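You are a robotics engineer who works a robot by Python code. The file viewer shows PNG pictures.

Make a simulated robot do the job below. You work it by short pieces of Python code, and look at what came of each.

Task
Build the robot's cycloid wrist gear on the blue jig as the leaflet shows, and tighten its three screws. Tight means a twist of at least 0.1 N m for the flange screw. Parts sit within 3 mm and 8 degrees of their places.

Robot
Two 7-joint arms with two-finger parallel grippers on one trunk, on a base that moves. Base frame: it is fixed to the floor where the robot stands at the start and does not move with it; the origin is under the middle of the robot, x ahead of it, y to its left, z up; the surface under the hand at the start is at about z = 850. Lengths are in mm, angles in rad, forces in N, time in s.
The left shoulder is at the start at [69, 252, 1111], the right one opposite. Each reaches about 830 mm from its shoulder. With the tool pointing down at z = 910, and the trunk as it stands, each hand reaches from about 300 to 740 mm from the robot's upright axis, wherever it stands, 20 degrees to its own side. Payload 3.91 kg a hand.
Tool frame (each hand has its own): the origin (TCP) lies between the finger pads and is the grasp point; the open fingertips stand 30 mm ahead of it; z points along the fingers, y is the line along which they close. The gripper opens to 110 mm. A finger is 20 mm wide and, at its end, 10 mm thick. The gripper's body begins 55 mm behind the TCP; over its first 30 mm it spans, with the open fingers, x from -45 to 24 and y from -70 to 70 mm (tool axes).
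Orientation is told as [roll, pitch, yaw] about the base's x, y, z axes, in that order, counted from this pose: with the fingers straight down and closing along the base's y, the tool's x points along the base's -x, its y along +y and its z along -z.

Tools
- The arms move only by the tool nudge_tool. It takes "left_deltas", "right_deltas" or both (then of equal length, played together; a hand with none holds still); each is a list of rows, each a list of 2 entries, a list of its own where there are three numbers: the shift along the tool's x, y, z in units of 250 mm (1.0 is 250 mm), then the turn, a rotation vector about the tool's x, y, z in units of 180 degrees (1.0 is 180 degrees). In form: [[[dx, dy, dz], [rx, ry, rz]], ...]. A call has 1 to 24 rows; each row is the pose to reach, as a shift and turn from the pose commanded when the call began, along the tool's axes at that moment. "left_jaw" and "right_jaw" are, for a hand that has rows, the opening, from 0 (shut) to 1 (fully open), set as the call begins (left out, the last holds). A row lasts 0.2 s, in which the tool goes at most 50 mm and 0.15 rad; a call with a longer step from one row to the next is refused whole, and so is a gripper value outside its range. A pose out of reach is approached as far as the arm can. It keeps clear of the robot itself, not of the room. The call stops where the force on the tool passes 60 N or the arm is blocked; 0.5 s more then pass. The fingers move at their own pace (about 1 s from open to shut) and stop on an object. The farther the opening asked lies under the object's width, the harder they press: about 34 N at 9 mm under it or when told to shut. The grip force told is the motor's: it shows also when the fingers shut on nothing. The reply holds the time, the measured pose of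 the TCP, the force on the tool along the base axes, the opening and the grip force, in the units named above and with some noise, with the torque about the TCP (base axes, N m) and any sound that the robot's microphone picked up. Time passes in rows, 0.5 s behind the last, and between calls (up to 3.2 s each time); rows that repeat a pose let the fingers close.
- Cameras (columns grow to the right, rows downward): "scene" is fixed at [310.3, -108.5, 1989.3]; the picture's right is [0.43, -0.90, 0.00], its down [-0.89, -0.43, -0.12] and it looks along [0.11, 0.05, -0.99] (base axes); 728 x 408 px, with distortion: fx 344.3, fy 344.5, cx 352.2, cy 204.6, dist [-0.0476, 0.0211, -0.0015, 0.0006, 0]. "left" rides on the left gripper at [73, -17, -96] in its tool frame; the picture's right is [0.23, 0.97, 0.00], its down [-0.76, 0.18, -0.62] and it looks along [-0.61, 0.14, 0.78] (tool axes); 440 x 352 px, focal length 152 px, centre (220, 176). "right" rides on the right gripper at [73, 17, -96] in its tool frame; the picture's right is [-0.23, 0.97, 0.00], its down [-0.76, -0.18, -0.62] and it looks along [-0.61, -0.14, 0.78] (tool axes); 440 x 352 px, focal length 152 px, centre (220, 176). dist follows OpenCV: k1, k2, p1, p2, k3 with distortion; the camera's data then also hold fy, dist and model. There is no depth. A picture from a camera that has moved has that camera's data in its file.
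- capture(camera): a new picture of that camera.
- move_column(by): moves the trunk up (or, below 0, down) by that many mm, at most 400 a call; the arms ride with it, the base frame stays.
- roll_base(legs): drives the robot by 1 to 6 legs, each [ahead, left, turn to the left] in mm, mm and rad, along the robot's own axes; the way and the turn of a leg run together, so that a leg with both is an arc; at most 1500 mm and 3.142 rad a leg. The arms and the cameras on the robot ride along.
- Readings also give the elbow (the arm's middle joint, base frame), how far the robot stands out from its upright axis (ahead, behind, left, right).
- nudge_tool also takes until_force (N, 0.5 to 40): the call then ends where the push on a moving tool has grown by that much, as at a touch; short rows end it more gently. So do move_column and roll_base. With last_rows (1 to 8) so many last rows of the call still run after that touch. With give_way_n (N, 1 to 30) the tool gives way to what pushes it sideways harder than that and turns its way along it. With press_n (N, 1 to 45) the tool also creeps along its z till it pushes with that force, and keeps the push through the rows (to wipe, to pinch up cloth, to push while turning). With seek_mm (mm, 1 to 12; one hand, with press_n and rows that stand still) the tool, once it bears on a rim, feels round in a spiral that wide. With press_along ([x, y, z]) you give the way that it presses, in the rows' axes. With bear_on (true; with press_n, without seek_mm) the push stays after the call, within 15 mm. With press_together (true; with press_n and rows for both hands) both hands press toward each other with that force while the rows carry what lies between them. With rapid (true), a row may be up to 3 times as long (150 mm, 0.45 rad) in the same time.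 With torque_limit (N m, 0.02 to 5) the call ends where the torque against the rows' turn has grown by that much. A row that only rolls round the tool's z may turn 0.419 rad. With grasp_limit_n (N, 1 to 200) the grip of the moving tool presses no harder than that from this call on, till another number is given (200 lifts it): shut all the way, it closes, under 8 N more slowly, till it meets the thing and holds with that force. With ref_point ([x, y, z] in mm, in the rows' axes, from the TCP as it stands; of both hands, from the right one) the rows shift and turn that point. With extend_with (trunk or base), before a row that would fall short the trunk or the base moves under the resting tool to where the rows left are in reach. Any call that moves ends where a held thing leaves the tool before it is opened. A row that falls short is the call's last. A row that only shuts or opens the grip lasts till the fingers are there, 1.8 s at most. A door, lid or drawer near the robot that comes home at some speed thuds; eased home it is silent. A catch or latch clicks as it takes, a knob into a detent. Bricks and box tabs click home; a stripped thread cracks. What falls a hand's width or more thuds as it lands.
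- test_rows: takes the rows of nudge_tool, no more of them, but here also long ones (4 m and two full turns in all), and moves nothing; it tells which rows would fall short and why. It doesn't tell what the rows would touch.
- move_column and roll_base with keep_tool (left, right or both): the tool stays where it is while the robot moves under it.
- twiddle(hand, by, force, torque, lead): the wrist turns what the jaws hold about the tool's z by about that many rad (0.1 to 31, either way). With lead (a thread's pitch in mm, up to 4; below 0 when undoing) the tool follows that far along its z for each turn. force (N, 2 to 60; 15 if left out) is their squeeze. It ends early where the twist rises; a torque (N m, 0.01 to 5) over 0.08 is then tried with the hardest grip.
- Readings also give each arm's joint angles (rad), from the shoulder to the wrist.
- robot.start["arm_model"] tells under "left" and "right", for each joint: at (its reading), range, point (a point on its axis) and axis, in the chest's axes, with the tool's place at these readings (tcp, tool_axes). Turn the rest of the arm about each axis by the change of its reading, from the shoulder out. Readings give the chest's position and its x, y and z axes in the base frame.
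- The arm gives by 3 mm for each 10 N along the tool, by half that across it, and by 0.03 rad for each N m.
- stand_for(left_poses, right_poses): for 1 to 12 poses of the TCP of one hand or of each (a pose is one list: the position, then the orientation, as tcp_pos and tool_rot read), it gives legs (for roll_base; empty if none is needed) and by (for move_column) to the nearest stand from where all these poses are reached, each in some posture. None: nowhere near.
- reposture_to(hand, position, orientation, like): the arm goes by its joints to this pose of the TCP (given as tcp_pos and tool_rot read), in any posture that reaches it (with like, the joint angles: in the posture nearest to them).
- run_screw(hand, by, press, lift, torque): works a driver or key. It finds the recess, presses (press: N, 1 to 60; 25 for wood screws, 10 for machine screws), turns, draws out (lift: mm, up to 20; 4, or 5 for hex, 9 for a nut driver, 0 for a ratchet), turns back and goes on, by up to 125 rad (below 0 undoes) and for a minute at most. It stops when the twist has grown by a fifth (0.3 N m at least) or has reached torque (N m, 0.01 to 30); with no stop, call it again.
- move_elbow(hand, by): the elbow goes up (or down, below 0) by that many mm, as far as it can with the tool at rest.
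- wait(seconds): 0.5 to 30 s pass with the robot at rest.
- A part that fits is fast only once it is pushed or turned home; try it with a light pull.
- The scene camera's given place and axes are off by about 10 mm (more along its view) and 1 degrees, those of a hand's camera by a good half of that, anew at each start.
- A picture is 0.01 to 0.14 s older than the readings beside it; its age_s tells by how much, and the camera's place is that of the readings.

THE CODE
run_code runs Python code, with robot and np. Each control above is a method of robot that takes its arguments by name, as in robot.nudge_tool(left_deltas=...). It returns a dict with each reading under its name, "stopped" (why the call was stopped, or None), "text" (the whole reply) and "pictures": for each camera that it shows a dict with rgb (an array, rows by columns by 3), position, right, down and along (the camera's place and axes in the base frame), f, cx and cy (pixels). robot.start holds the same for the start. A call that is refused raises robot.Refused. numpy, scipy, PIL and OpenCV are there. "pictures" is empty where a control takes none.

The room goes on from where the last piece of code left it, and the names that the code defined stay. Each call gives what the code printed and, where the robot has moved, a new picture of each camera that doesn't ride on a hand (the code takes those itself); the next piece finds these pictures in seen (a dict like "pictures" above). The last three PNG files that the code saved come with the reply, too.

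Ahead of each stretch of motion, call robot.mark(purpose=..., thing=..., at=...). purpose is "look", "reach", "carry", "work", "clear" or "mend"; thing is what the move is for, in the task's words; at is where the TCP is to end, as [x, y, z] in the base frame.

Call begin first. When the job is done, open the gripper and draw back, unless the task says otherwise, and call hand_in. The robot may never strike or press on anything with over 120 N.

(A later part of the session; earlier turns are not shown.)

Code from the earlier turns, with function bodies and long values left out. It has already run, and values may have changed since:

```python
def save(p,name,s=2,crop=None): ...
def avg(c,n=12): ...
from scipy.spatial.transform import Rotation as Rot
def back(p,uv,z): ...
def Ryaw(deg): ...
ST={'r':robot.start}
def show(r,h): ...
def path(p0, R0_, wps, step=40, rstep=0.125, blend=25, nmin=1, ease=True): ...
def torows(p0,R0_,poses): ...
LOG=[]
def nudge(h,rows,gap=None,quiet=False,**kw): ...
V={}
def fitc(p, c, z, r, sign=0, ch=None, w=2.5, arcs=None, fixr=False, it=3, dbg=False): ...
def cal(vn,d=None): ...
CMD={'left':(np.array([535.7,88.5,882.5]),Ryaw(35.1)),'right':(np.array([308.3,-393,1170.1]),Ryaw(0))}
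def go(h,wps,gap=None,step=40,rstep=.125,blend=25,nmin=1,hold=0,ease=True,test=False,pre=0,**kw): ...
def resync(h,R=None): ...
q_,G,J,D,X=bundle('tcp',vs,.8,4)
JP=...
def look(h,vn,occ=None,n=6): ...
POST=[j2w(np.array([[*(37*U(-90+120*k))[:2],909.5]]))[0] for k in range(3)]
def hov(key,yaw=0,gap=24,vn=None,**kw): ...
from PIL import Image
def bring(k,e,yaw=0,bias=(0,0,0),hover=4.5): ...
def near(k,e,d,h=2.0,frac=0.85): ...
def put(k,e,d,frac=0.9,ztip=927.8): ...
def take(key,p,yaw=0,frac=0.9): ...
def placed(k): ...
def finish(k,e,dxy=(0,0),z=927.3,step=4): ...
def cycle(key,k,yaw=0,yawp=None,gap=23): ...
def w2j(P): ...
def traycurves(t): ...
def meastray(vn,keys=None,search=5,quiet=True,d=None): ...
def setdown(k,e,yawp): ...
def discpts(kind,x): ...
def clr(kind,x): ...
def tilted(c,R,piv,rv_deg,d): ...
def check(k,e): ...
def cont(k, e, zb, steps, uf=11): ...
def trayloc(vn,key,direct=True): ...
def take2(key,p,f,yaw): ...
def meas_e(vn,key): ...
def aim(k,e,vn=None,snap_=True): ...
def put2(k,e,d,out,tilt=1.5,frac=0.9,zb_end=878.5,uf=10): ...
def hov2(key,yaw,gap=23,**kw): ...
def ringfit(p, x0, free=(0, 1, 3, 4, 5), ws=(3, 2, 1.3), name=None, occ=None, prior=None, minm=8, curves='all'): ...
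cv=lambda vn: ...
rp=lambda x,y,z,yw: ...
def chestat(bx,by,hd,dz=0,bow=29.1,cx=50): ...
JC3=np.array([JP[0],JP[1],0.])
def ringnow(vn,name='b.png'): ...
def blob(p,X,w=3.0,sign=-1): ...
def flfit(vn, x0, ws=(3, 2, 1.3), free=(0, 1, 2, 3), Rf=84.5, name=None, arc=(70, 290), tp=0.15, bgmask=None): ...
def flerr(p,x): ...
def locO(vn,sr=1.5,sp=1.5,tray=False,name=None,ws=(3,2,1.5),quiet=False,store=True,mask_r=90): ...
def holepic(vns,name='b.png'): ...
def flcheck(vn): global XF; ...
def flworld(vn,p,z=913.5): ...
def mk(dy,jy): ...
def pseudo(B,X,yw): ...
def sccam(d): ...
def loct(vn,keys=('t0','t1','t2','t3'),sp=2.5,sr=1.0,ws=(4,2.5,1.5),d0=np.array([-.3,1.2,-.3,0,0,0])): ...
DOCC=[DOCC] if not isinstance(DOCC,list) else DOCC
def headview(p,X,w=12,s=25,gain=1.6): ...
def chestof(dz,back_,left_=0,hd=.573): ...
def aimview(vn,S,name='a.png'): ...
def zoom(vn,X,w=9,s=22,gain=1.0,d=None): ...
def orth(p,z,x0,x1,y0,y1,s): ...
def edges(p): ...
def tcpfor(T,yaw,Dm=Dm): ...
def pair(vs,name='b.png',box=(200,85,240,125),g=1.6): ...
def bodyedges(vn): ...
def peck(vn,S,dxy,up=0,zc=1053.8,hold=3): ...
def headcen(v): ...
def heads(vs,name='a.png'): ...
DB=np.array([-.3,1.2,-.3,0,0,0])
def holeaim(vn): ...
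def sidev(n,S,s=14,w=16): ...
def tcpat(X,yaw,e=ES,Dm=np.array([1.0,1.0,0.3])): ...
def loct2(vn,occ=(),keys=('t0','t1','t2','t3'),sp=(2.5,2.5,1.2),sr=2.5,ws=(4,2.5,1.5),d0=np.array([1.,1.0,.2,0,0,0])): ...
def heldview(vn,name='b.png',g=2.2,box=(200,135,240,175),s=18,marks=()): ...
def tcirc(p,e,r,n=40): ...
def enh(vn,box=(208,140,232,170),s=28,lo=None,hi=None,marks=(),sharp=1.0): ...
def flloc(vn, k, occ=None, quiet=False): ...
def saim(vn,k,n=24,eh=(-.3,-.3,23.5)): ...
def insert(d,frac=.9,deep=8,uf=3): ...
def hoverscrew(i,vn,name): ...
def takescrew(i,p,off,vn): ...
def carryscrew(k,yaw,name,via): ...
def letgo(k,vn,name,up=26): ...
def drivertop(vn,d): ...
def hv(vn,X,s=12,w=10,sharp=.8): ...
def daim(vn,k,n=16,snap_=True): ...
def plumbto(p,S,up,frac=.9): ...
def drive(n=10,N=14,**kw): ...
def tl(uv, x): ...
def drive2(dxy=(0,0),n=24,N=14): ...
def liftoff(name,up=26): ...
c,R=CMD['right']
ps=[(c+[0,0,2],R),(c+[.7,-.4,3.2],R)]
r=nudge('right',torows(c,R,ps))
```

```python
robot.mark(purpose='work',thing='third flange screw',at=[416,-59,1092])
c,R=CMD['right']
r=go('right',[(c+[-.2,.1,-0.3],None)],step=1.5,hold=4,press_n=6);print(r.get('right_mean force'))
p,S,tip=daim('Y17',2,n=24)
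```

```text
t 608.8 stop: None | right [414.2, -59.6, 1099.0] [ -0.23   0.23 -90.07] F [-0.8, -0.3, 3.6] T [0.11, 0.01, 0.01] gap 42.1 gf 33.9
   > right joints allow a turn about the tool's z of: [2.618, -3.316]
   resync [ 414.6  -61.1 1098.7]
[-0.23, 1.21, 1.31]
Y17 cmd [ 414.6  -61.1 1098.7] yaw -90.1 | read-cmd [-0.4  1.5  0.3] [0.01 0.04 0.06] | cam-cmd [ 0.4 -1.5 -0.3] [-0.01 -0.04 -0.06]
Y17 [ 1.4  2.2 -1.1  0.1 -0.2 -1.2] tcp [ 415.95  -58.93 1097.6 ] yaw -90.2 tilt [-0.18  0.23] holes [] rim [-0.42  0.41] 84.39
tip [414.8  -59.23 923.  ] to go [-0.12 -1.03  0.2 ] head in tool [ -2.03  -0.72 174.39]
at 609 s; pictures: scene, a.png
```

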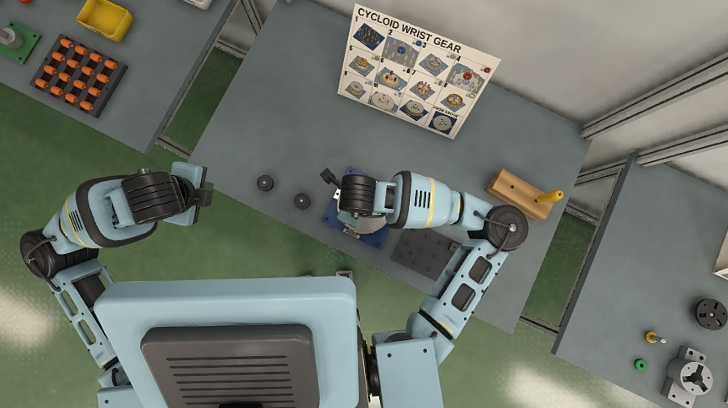

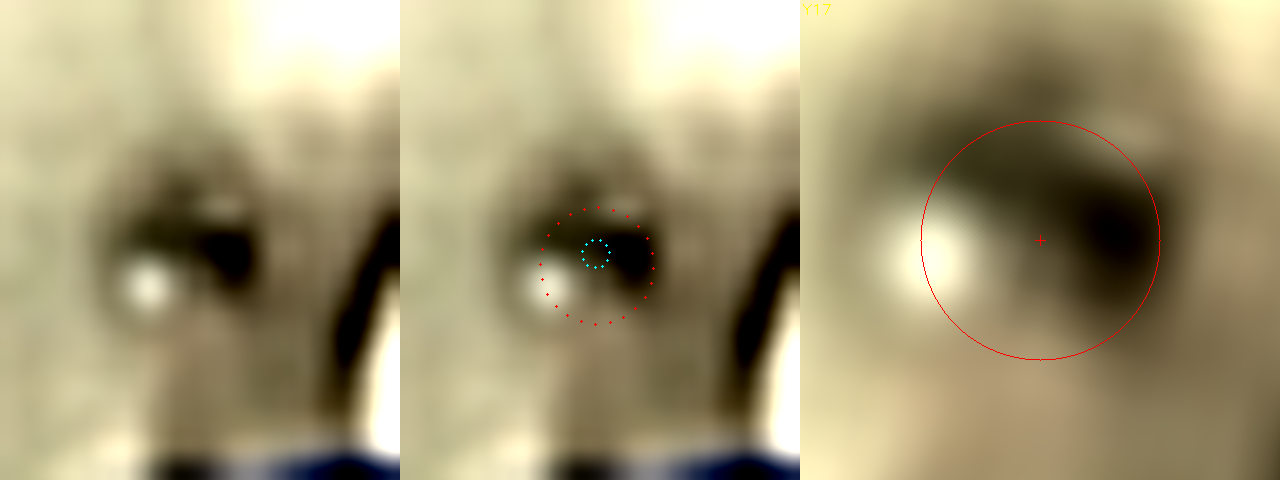

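```python
r=drive2((0,.7))
look('right','Y18',n=8);p_,H=flloc('Y18',2,occ=DOCC)
for vn in ('Y17','Y18'):
    e=bodyedges(vn);print(vn,[round(float(tl((u,v),21.1)[2]),2) for u,v in((222,e[1]),(208,e[2]),(222,e[3]))])
p,S,tip=daim('Y18',2,snap_=False)
```

```text
t 613.5 stop: stopped in row 22 (right hand): the torque grew by the amount asked; the commanded pose is now the measured one | right [414.1, -59.2, 1092.5] [ -0.11   0.06 -90.47] F [-0.3, -0.4, -2.9] T [0.05, 0.0, 0.0] gap 41.8 gf 34.0
   > right joints allow a turn about the tool's z of: [2.618, -3.316]
   > stopped in row 22 (right hand): the torque grew by the amount asked; the commanded pose is now the measured one
None
Y18 cmd [ 414.8  -60.6 1092.6] yaw -90.4 | read-cmd [-0.7  1.4 -0.1] [ 0.06  0.01 -0.09] | cam-cmd [ 0.7 -1.4  0.1] [-0.06 -0.01  0.09]
Y18 [ 1.2  2.3 -1.2  0.1 -0.1 -0.3] tcp [ 415.96  -58.29 1091.44] yaw -90.4 tilt [-0.1   0.01] holes [] rim [-0.5   0.16] 84.54
Y17 [49.85, -12.75, -12.76]
Y18 [49.49, -12.97, -12.98]
Y18 [ 1.2  2.3 -1.2  0.1 -0.1 -0.3] tcp [ 415.96  -58.29 1091.44] yaw -90.4 tilt [-0.1   0.01] holes [] rim [-0.5   0.16] 84.54
tip [415.05 -59.26 916.85] to go [-0.42 -1.15  6.35] head in tool [ -2.15  -1.02 168.25]
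at 614 s; pictures: scene, a.png
```

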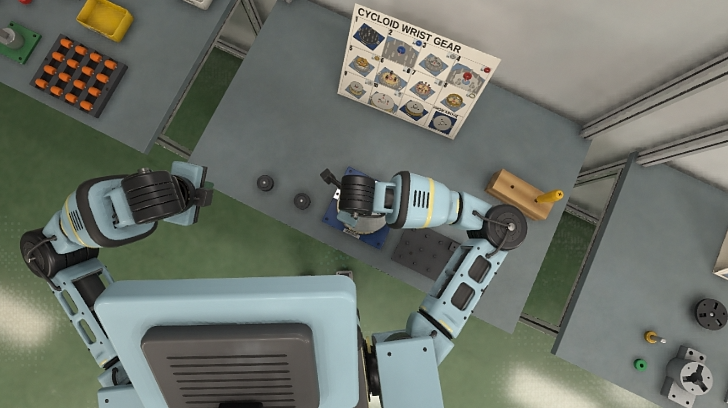

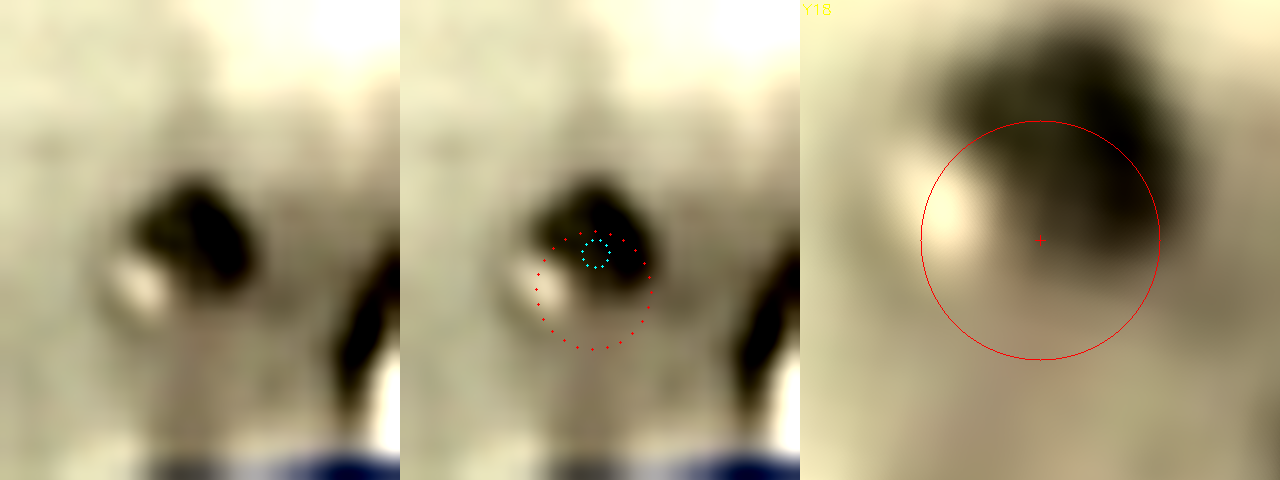

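```python
robot.mark(purpose='work',thing='third flange screw',at=[416,-59,1091])
r=nudge('right',[[[0,0,0],[0,0,0]]]*4,press_n=14);print(r.get('right_mean force'))
tq=r['right_wrist_torque'][2]
if tq>.2:
    r=liftoff('third flange screw',up=32)
    look('right','Y19',n=16);p,H=flloc('Y19',2,occ=DOCC);save(V['Y19'],'b.png',9,(185,65,285,145))
    e=bodyedges('Y19');print([round(float(tl((u,v),21.1)[2]),2) for u,v in((222,e[1]),(208,e[2]),(222,e[3]))])
```

```text
t 614.6 stop: None | right [413.5, -58.3, 1091.6] [  0.     0.34 -90.3 ] F [-1.7, -1.8, 12.6] T [-0.18, 0.17, 0.21] gap 41.8 gf 34.1
   > right joints allow a turn about the tool's z of: [2.618, -3.316]
[-1.13, -0.68, 6.71]
t 616.5 stop: None | right [414.5, -59.0, 1119.2] [  0.34   0.23 -90.36] F [0.8, -0.2, -3.8] T [-0.02, 0.03, 0.0] gap 41.8 gf 33.7
   > right joints allow a turn about the tool's z of: [2.618, -3.316]
Y19 cmd [ 414.3  -60.  1123.3] yaw -90.1 | read-cmd [ 0.2  1.  -4.1] [-0.08 -0.3  -0.25] | cam-cmd [ 0.4 -1.8 -5.5] [-0.1  -0.3  -0.38]
Y19 [ 1.1  2.5 -0.7  0.2 -0.1  0. ] tcp [ 415.76  -57.87 1117.79] yaw -90.4 tilt [0.35 0.23] holes [] rim [-0.72  0.34] 84.72
[50.09, -13.23, -13.03]
at 617 s; pictures: scene, b.png
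```

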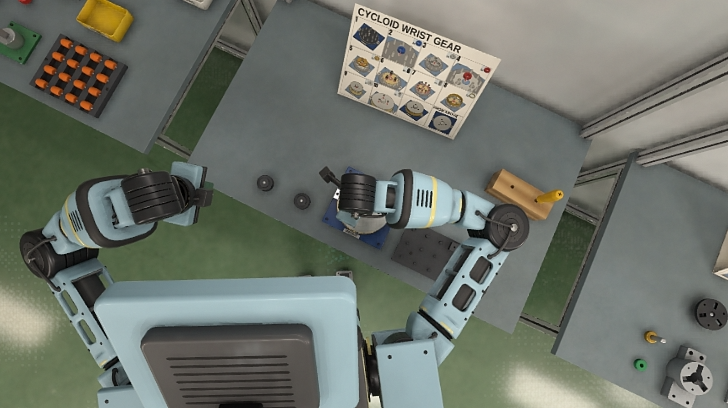

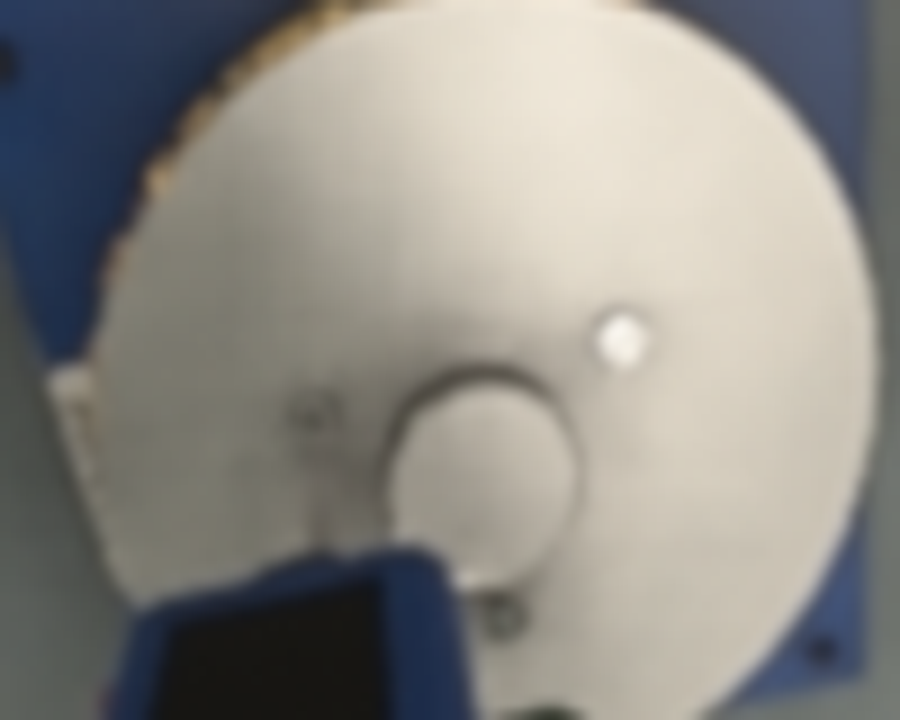

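```python
TIP=np.array([-1.9,-.7,174.3])
resync('right');c,R=CMD['right']
RD2=Rot.from_rotvec(np.radians([.7,0,0])).as_matrix()@Ryaw(-95);print(np.degrees(RD2[:2,2]))
tgt=np.array([698.0,-466.0,918+13])-RD2@TIP-DB[:3]
robot.mark(purpose='carry',thing='electric driver',at=tgt.round().tolist())
wp=[(np.array([470,-150,1124.]),-91),(np.array([675,-435,1122.]),RD2),(tgt+[0,0,8],RD2),(tgt,RD2)]
print(go('right',wp,test=True))
r=go('right',wp,step=40,blend=18)
look('right','B12',n=12);p,H,tip=holeaim('B12')
save(V['B12'],'b.png',4,(140,60,300,220))
```

```text
[0.         0.69998259]
every row is in reach
t 619.8 stop: None | right [695.9, -467.0, 1104.7] [ -0.06   0.97 -95.17] F [-0.6, -0.8, -3.1] T [0.0, -0.02, -0.02] gap 41.8 gf 34.4
   > right joints allow a turn about the tool's z of: [4.189, -1.745]
B12 cmd [ 699.2 -467.5 1105.6] yaw -95.0 | read-cmd [-3.3  0.5 -0.9] [ 0.28 -0.03 -0.17] | cam-cmd [-2.9 -2.5 -1.1] [ 0.22 -0.   -0.09]
edge offs [-1.58 -1.2  -1.35 -1.02  0.03 -0.17 -0.16  0.21 -0.04]
hole [ 696.03 -466.16  918.  ] tip [ 694.98 -466.26  929.97] to go [  1.05   0.1  -11.97] tilt [0.02 0.95]
at 620 s; pictures: scene, a.png, b.png
```

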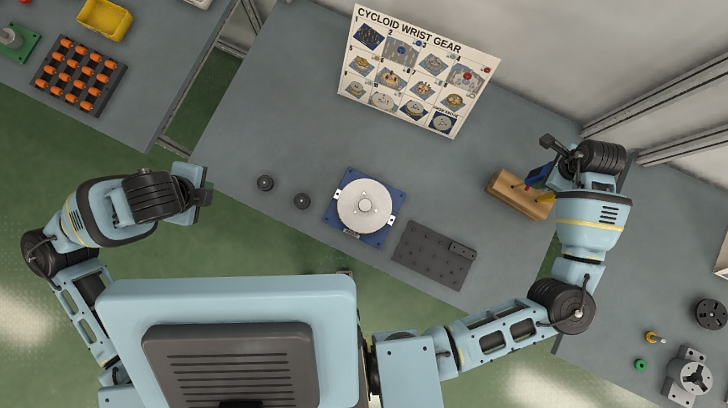

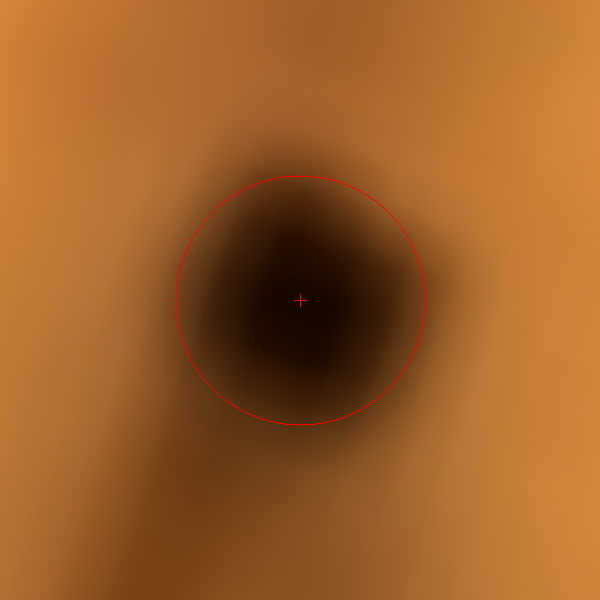

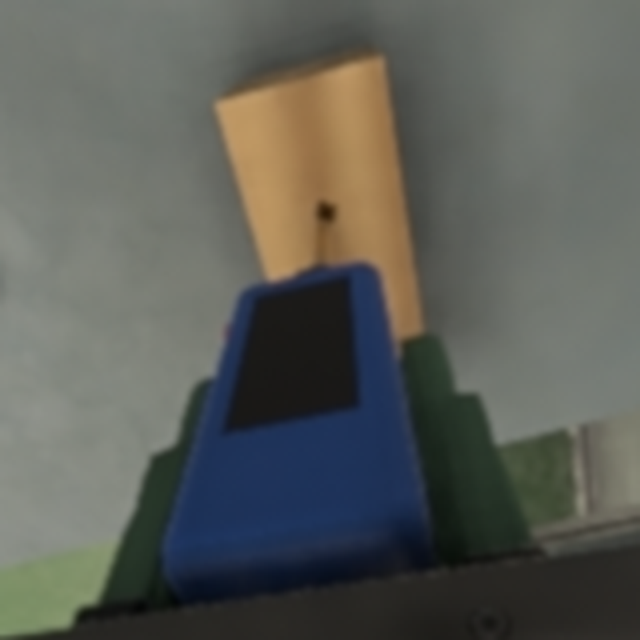

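```python
c,R=CMD['right']
robot.mark(purpose='carry',thing='electric driver',at=[697,-467,1030])
zs=np.r_[np.linspace(-4,-67,14),-69.5,-71.5,-73,-74.5,-76,-77.5,-79]
ps=[(c+[1.0,0.1,z],R) for z in zs]
r=nudge('right',torows(c,R,ps),until_force=3.5);CMD['right']=ps[-1]
if r['stopped']:resync('right')
look('right','B13',n=8);p,H,tip=holeaim('B13')
```

```text
t 624.4 stop: stopped in row 20 (right hand): the force on the tool changed by as much as was asked; the commanded pose now lies on the row's line, as far along as the tool got | right [698.0, -466.6, 1030.1] [  0.     1.03 -95.17] F [0.3, 0.6, -3.7] T [0.08, -0.03, 0.04] gap 41.8 gf 34.0
   > right joints allow a turn about the tool's z of: [4.189, -1.745]
   > stopped in row 20 (right hand): the force on the tool changed by as much as was asked; the commanded pose now lies on the row's line, as far along as the tool got
B13 cmd [ 697.7 -468.5 1030.5] yaw -95.1 | read-cmd [ 0.3  1.9 -0.4] [ 0.05  0.   -0.06] | cam-cmd [-0.3 -1.9  0.4] [-0.05 -0.    0.06]
edge offs [-0.39 -0.17 -0.19 -0.02 -0.39 -0.57 -0.47 -0.27 -0.58]
hole [ 697.13 -466.59  918.  ] tip [ 696.81 -466.14  855.85] to go [ 0.31 -0.46 62.15] tilt [0.09 0.98]
at 624 s; pictures: scene, a.png
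```

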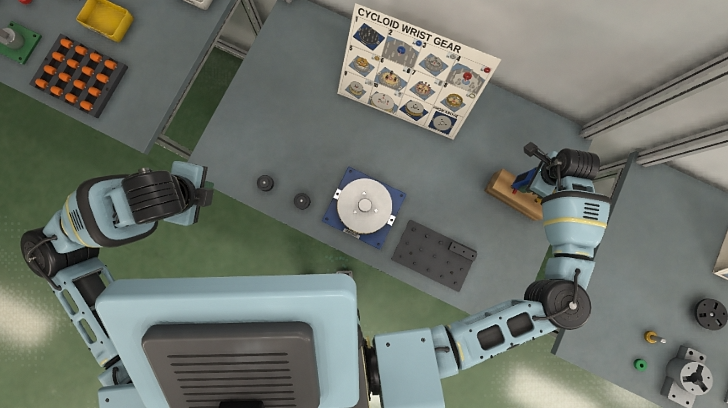

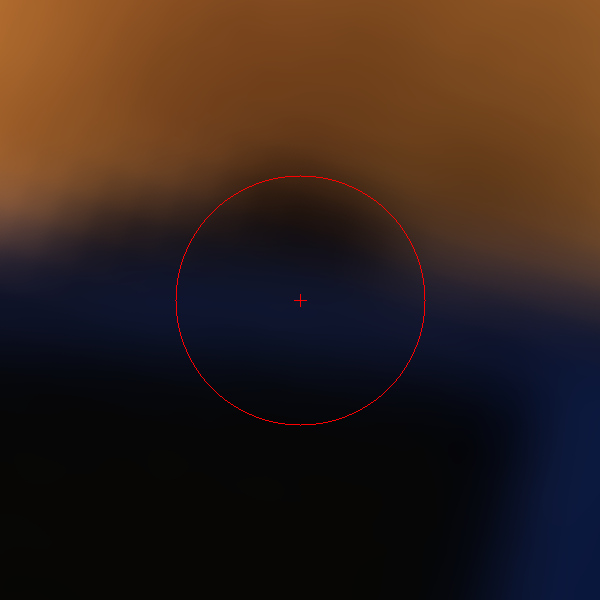

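```python
c,R=CMD['right']
robot.mark(purpose='clear',thing='electric driver',at=[600,-440,1150])
r=go('right',[(c+[0,0,-.5],None)],gap=72,hold=2)
c,R=CMD['right']
pre=[(c+[0,0,z],R) for z in(12,42,75,100)]
ps=pre+path(pre[-1][0],R,[(np.array([670,-460,1150.]),-95),(np.array([600,-440,1150.]),-95)],step=35,blend=12)
rows=torows(c,R,ps);print(robot.test_rows(right_deltas=rows)['text'])
r=robot.nudge_tool(right_deltas=rows,left_deltas=[[[0,0,0],[0,0,0]]]*len(rows),right_jaw=1.0,left_jaw=1.0);ST['r']=r;LOG.append(r);CMD['right']=ps[-1]
show(r,'right');show(r,'left');resync('left')
look('right','Z0',n=8);look('left','Z1',n=24)
save(V['Z0'],'a.png',2.5);save(V['Z1'],'b.png',2.5)
```

```text
t 626.0 stop: None | right [697.7, -468.2, 1034.5] [ -0.4    0.8  -95.17] F [-0.1, 0.1, 0.1] T [-0.04, 0.02, 0.0] gap 72.0 gf 0.1
   > right joints allow a turn about the tool's z of: [4.189, -1.745]
every row is in reach
t 628.8 stop: None | right [603.2, -435.7, 1156.9] [ -0.63  -0.29 -95.23] F [0.2, -0.9, -0.2] T [0.02, -0.01, -0.03] gap 109.7 gf 0.0
   > left joints allow a turn about the tool's z of: [2.443, -3.491]
   > right joints allow a turn about the tool's z of: [3.84, -2.094]
t 628.8 stop: None | left [284.5, 235.7, 1258.6] [ 11.4    3.72 -76.49] F [-0.4, -0.5, 0.6] T [-0.01, -0.01, 0.02] gap 109.8 gf 0.0
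   > left joints allow a turn about the tool's z of: [2.443, -3.491]
   > right joints allow a turn about the tool's z of: [3.84, -2.094]
Z0 cmd [ 600. -440. 1150.] yaw -95.0 | read-cmd [3.2 4.3 6.9] [-0.23  0.65 -0.23] | cam-cmd [4.8 1.7 6.6] [-0.28  0.6  -0.02]
Z1 cmd [ 283.9  235.9 1258.3] yaw -76.6 | read-cmd [ 0.6 -0.2  0.3] [ 0.07 -0.05  0.09] | cam-cmd [-0.6  0.2 -0.3] [-0.07  0.05 -0.09]
at 629 s; pictures: scene, a.png, b.png
```

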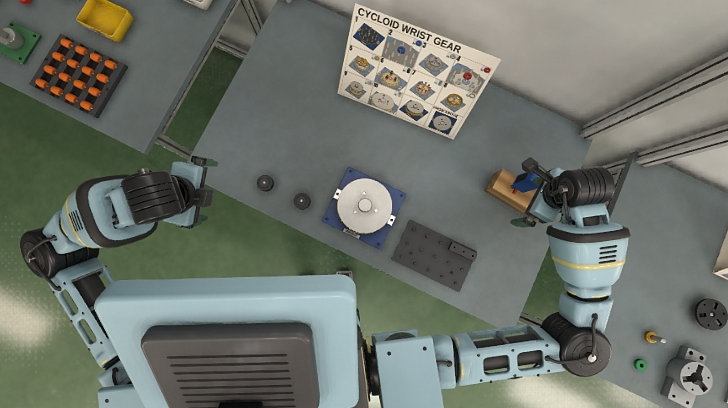

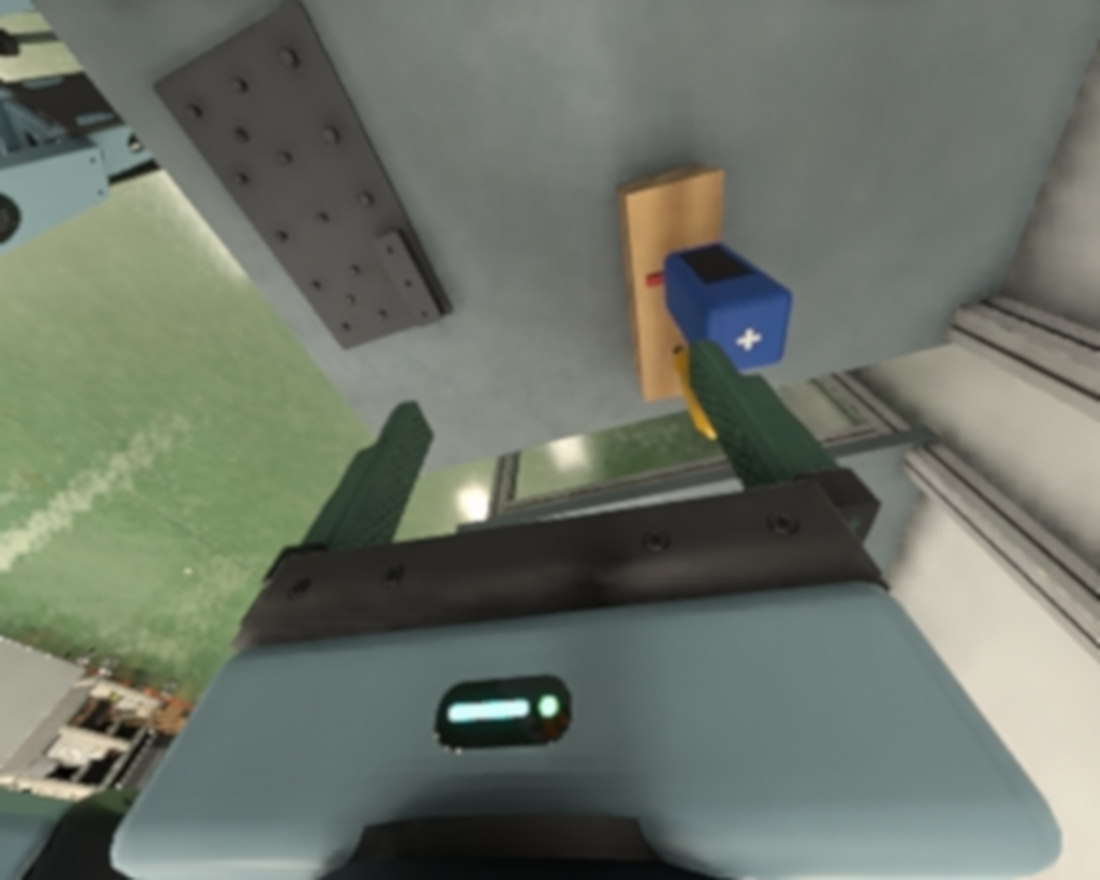

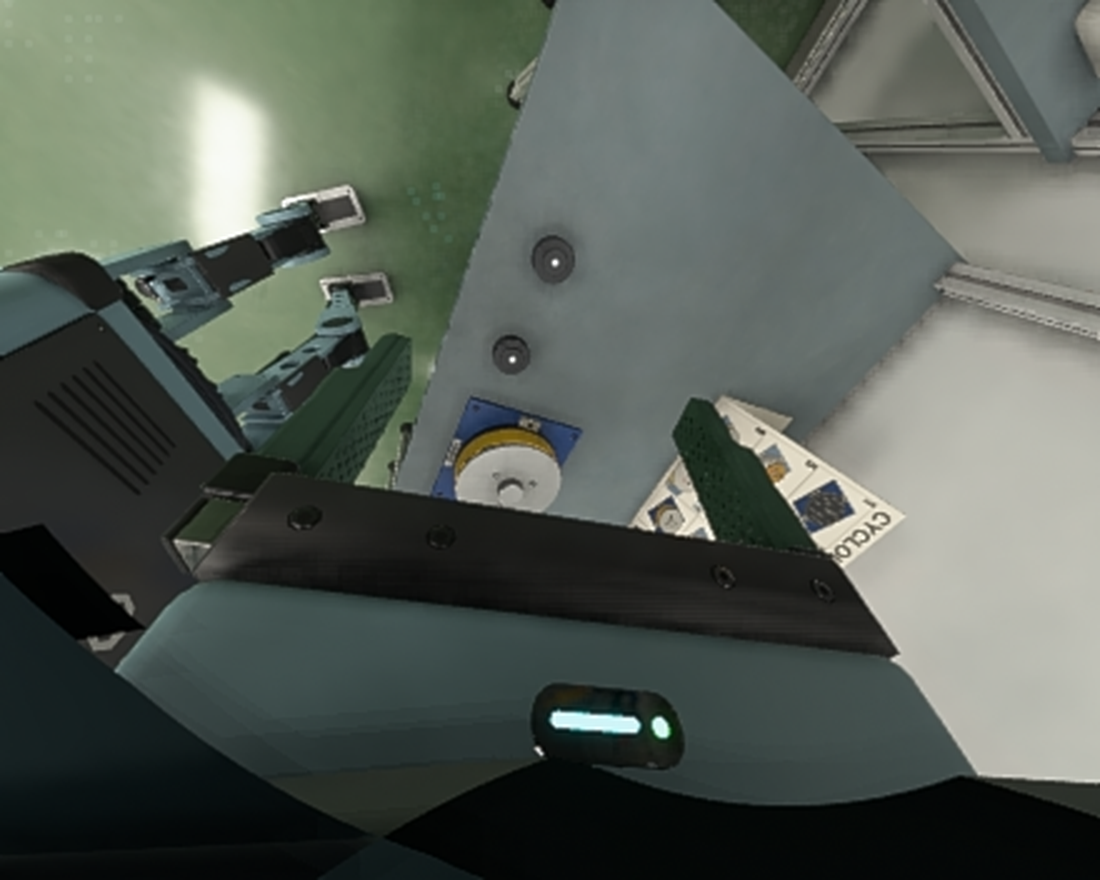

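```python
sc=avg('scene',12);save(sc,'a.png',9,(315,155,415,255))
Image.fromarray(np.hstack([hv('Y19',np.r_[P_[:2],917.],s=14) for P_ in POST])).save('b.png')
save(V['Z1'],'c.png',10,(168,150,240,210))
p=cal('Y19',D['Y19']);f=fitc(p,JP[:2],913.5,84.5,-1,w=3,fixr=False);print((f['c']-JC3).round(2),f['r'])
pp=cal('Z0',DB);uv=blob(pp,back(pp,np.array([299.6,135.8]),1074),w=7,sign=1);print('driver top',back(pp,uv,1074).round(1))
```

```text
[ -0.72   0.34 913.5 ] 84.71990785345403
driver top [ 698.8 -466.7 1074. ]
at 629 s; pictures: a.png, b.png, c.png
```

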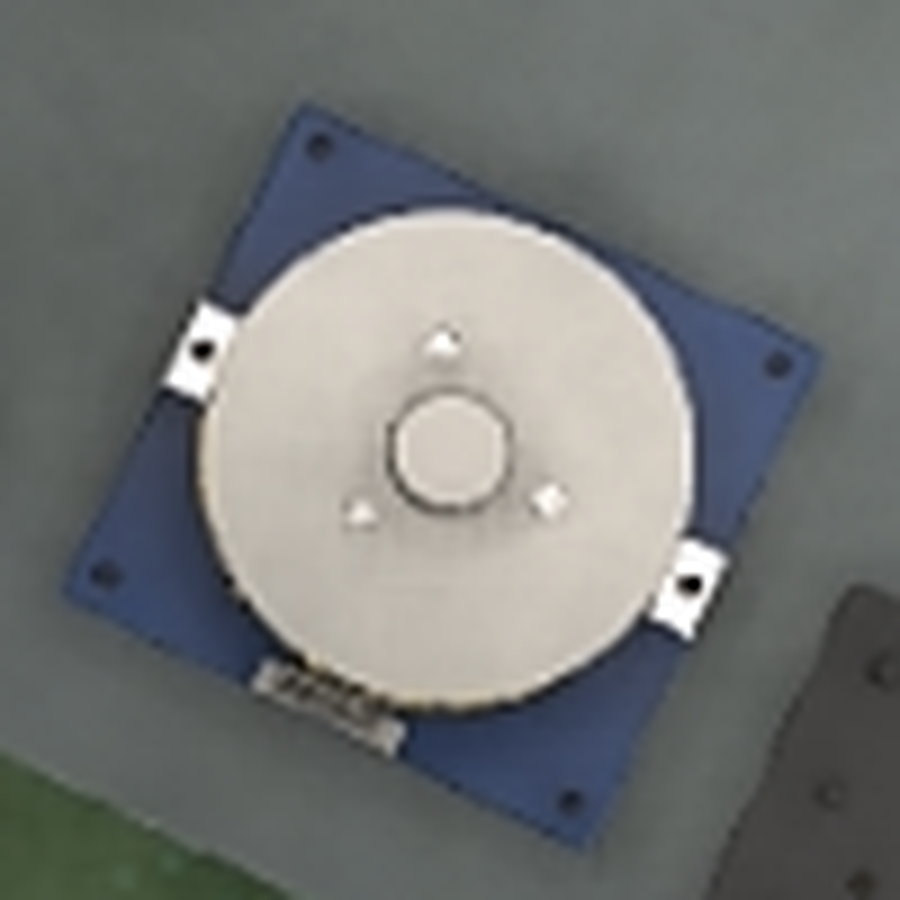

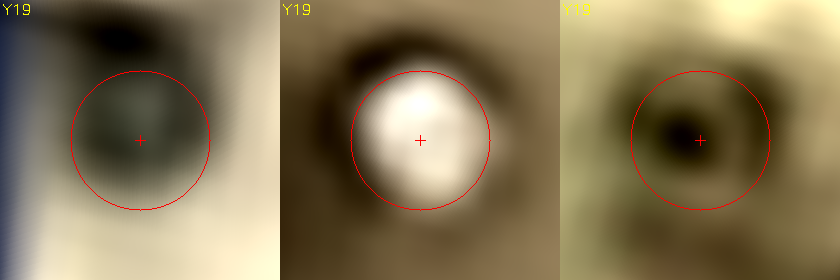

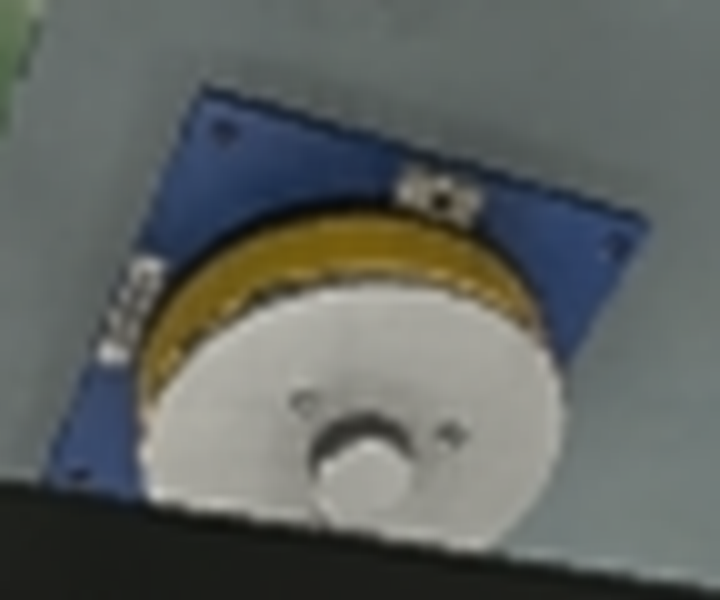

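Request:
hand_in()

```text
Handed in.
```

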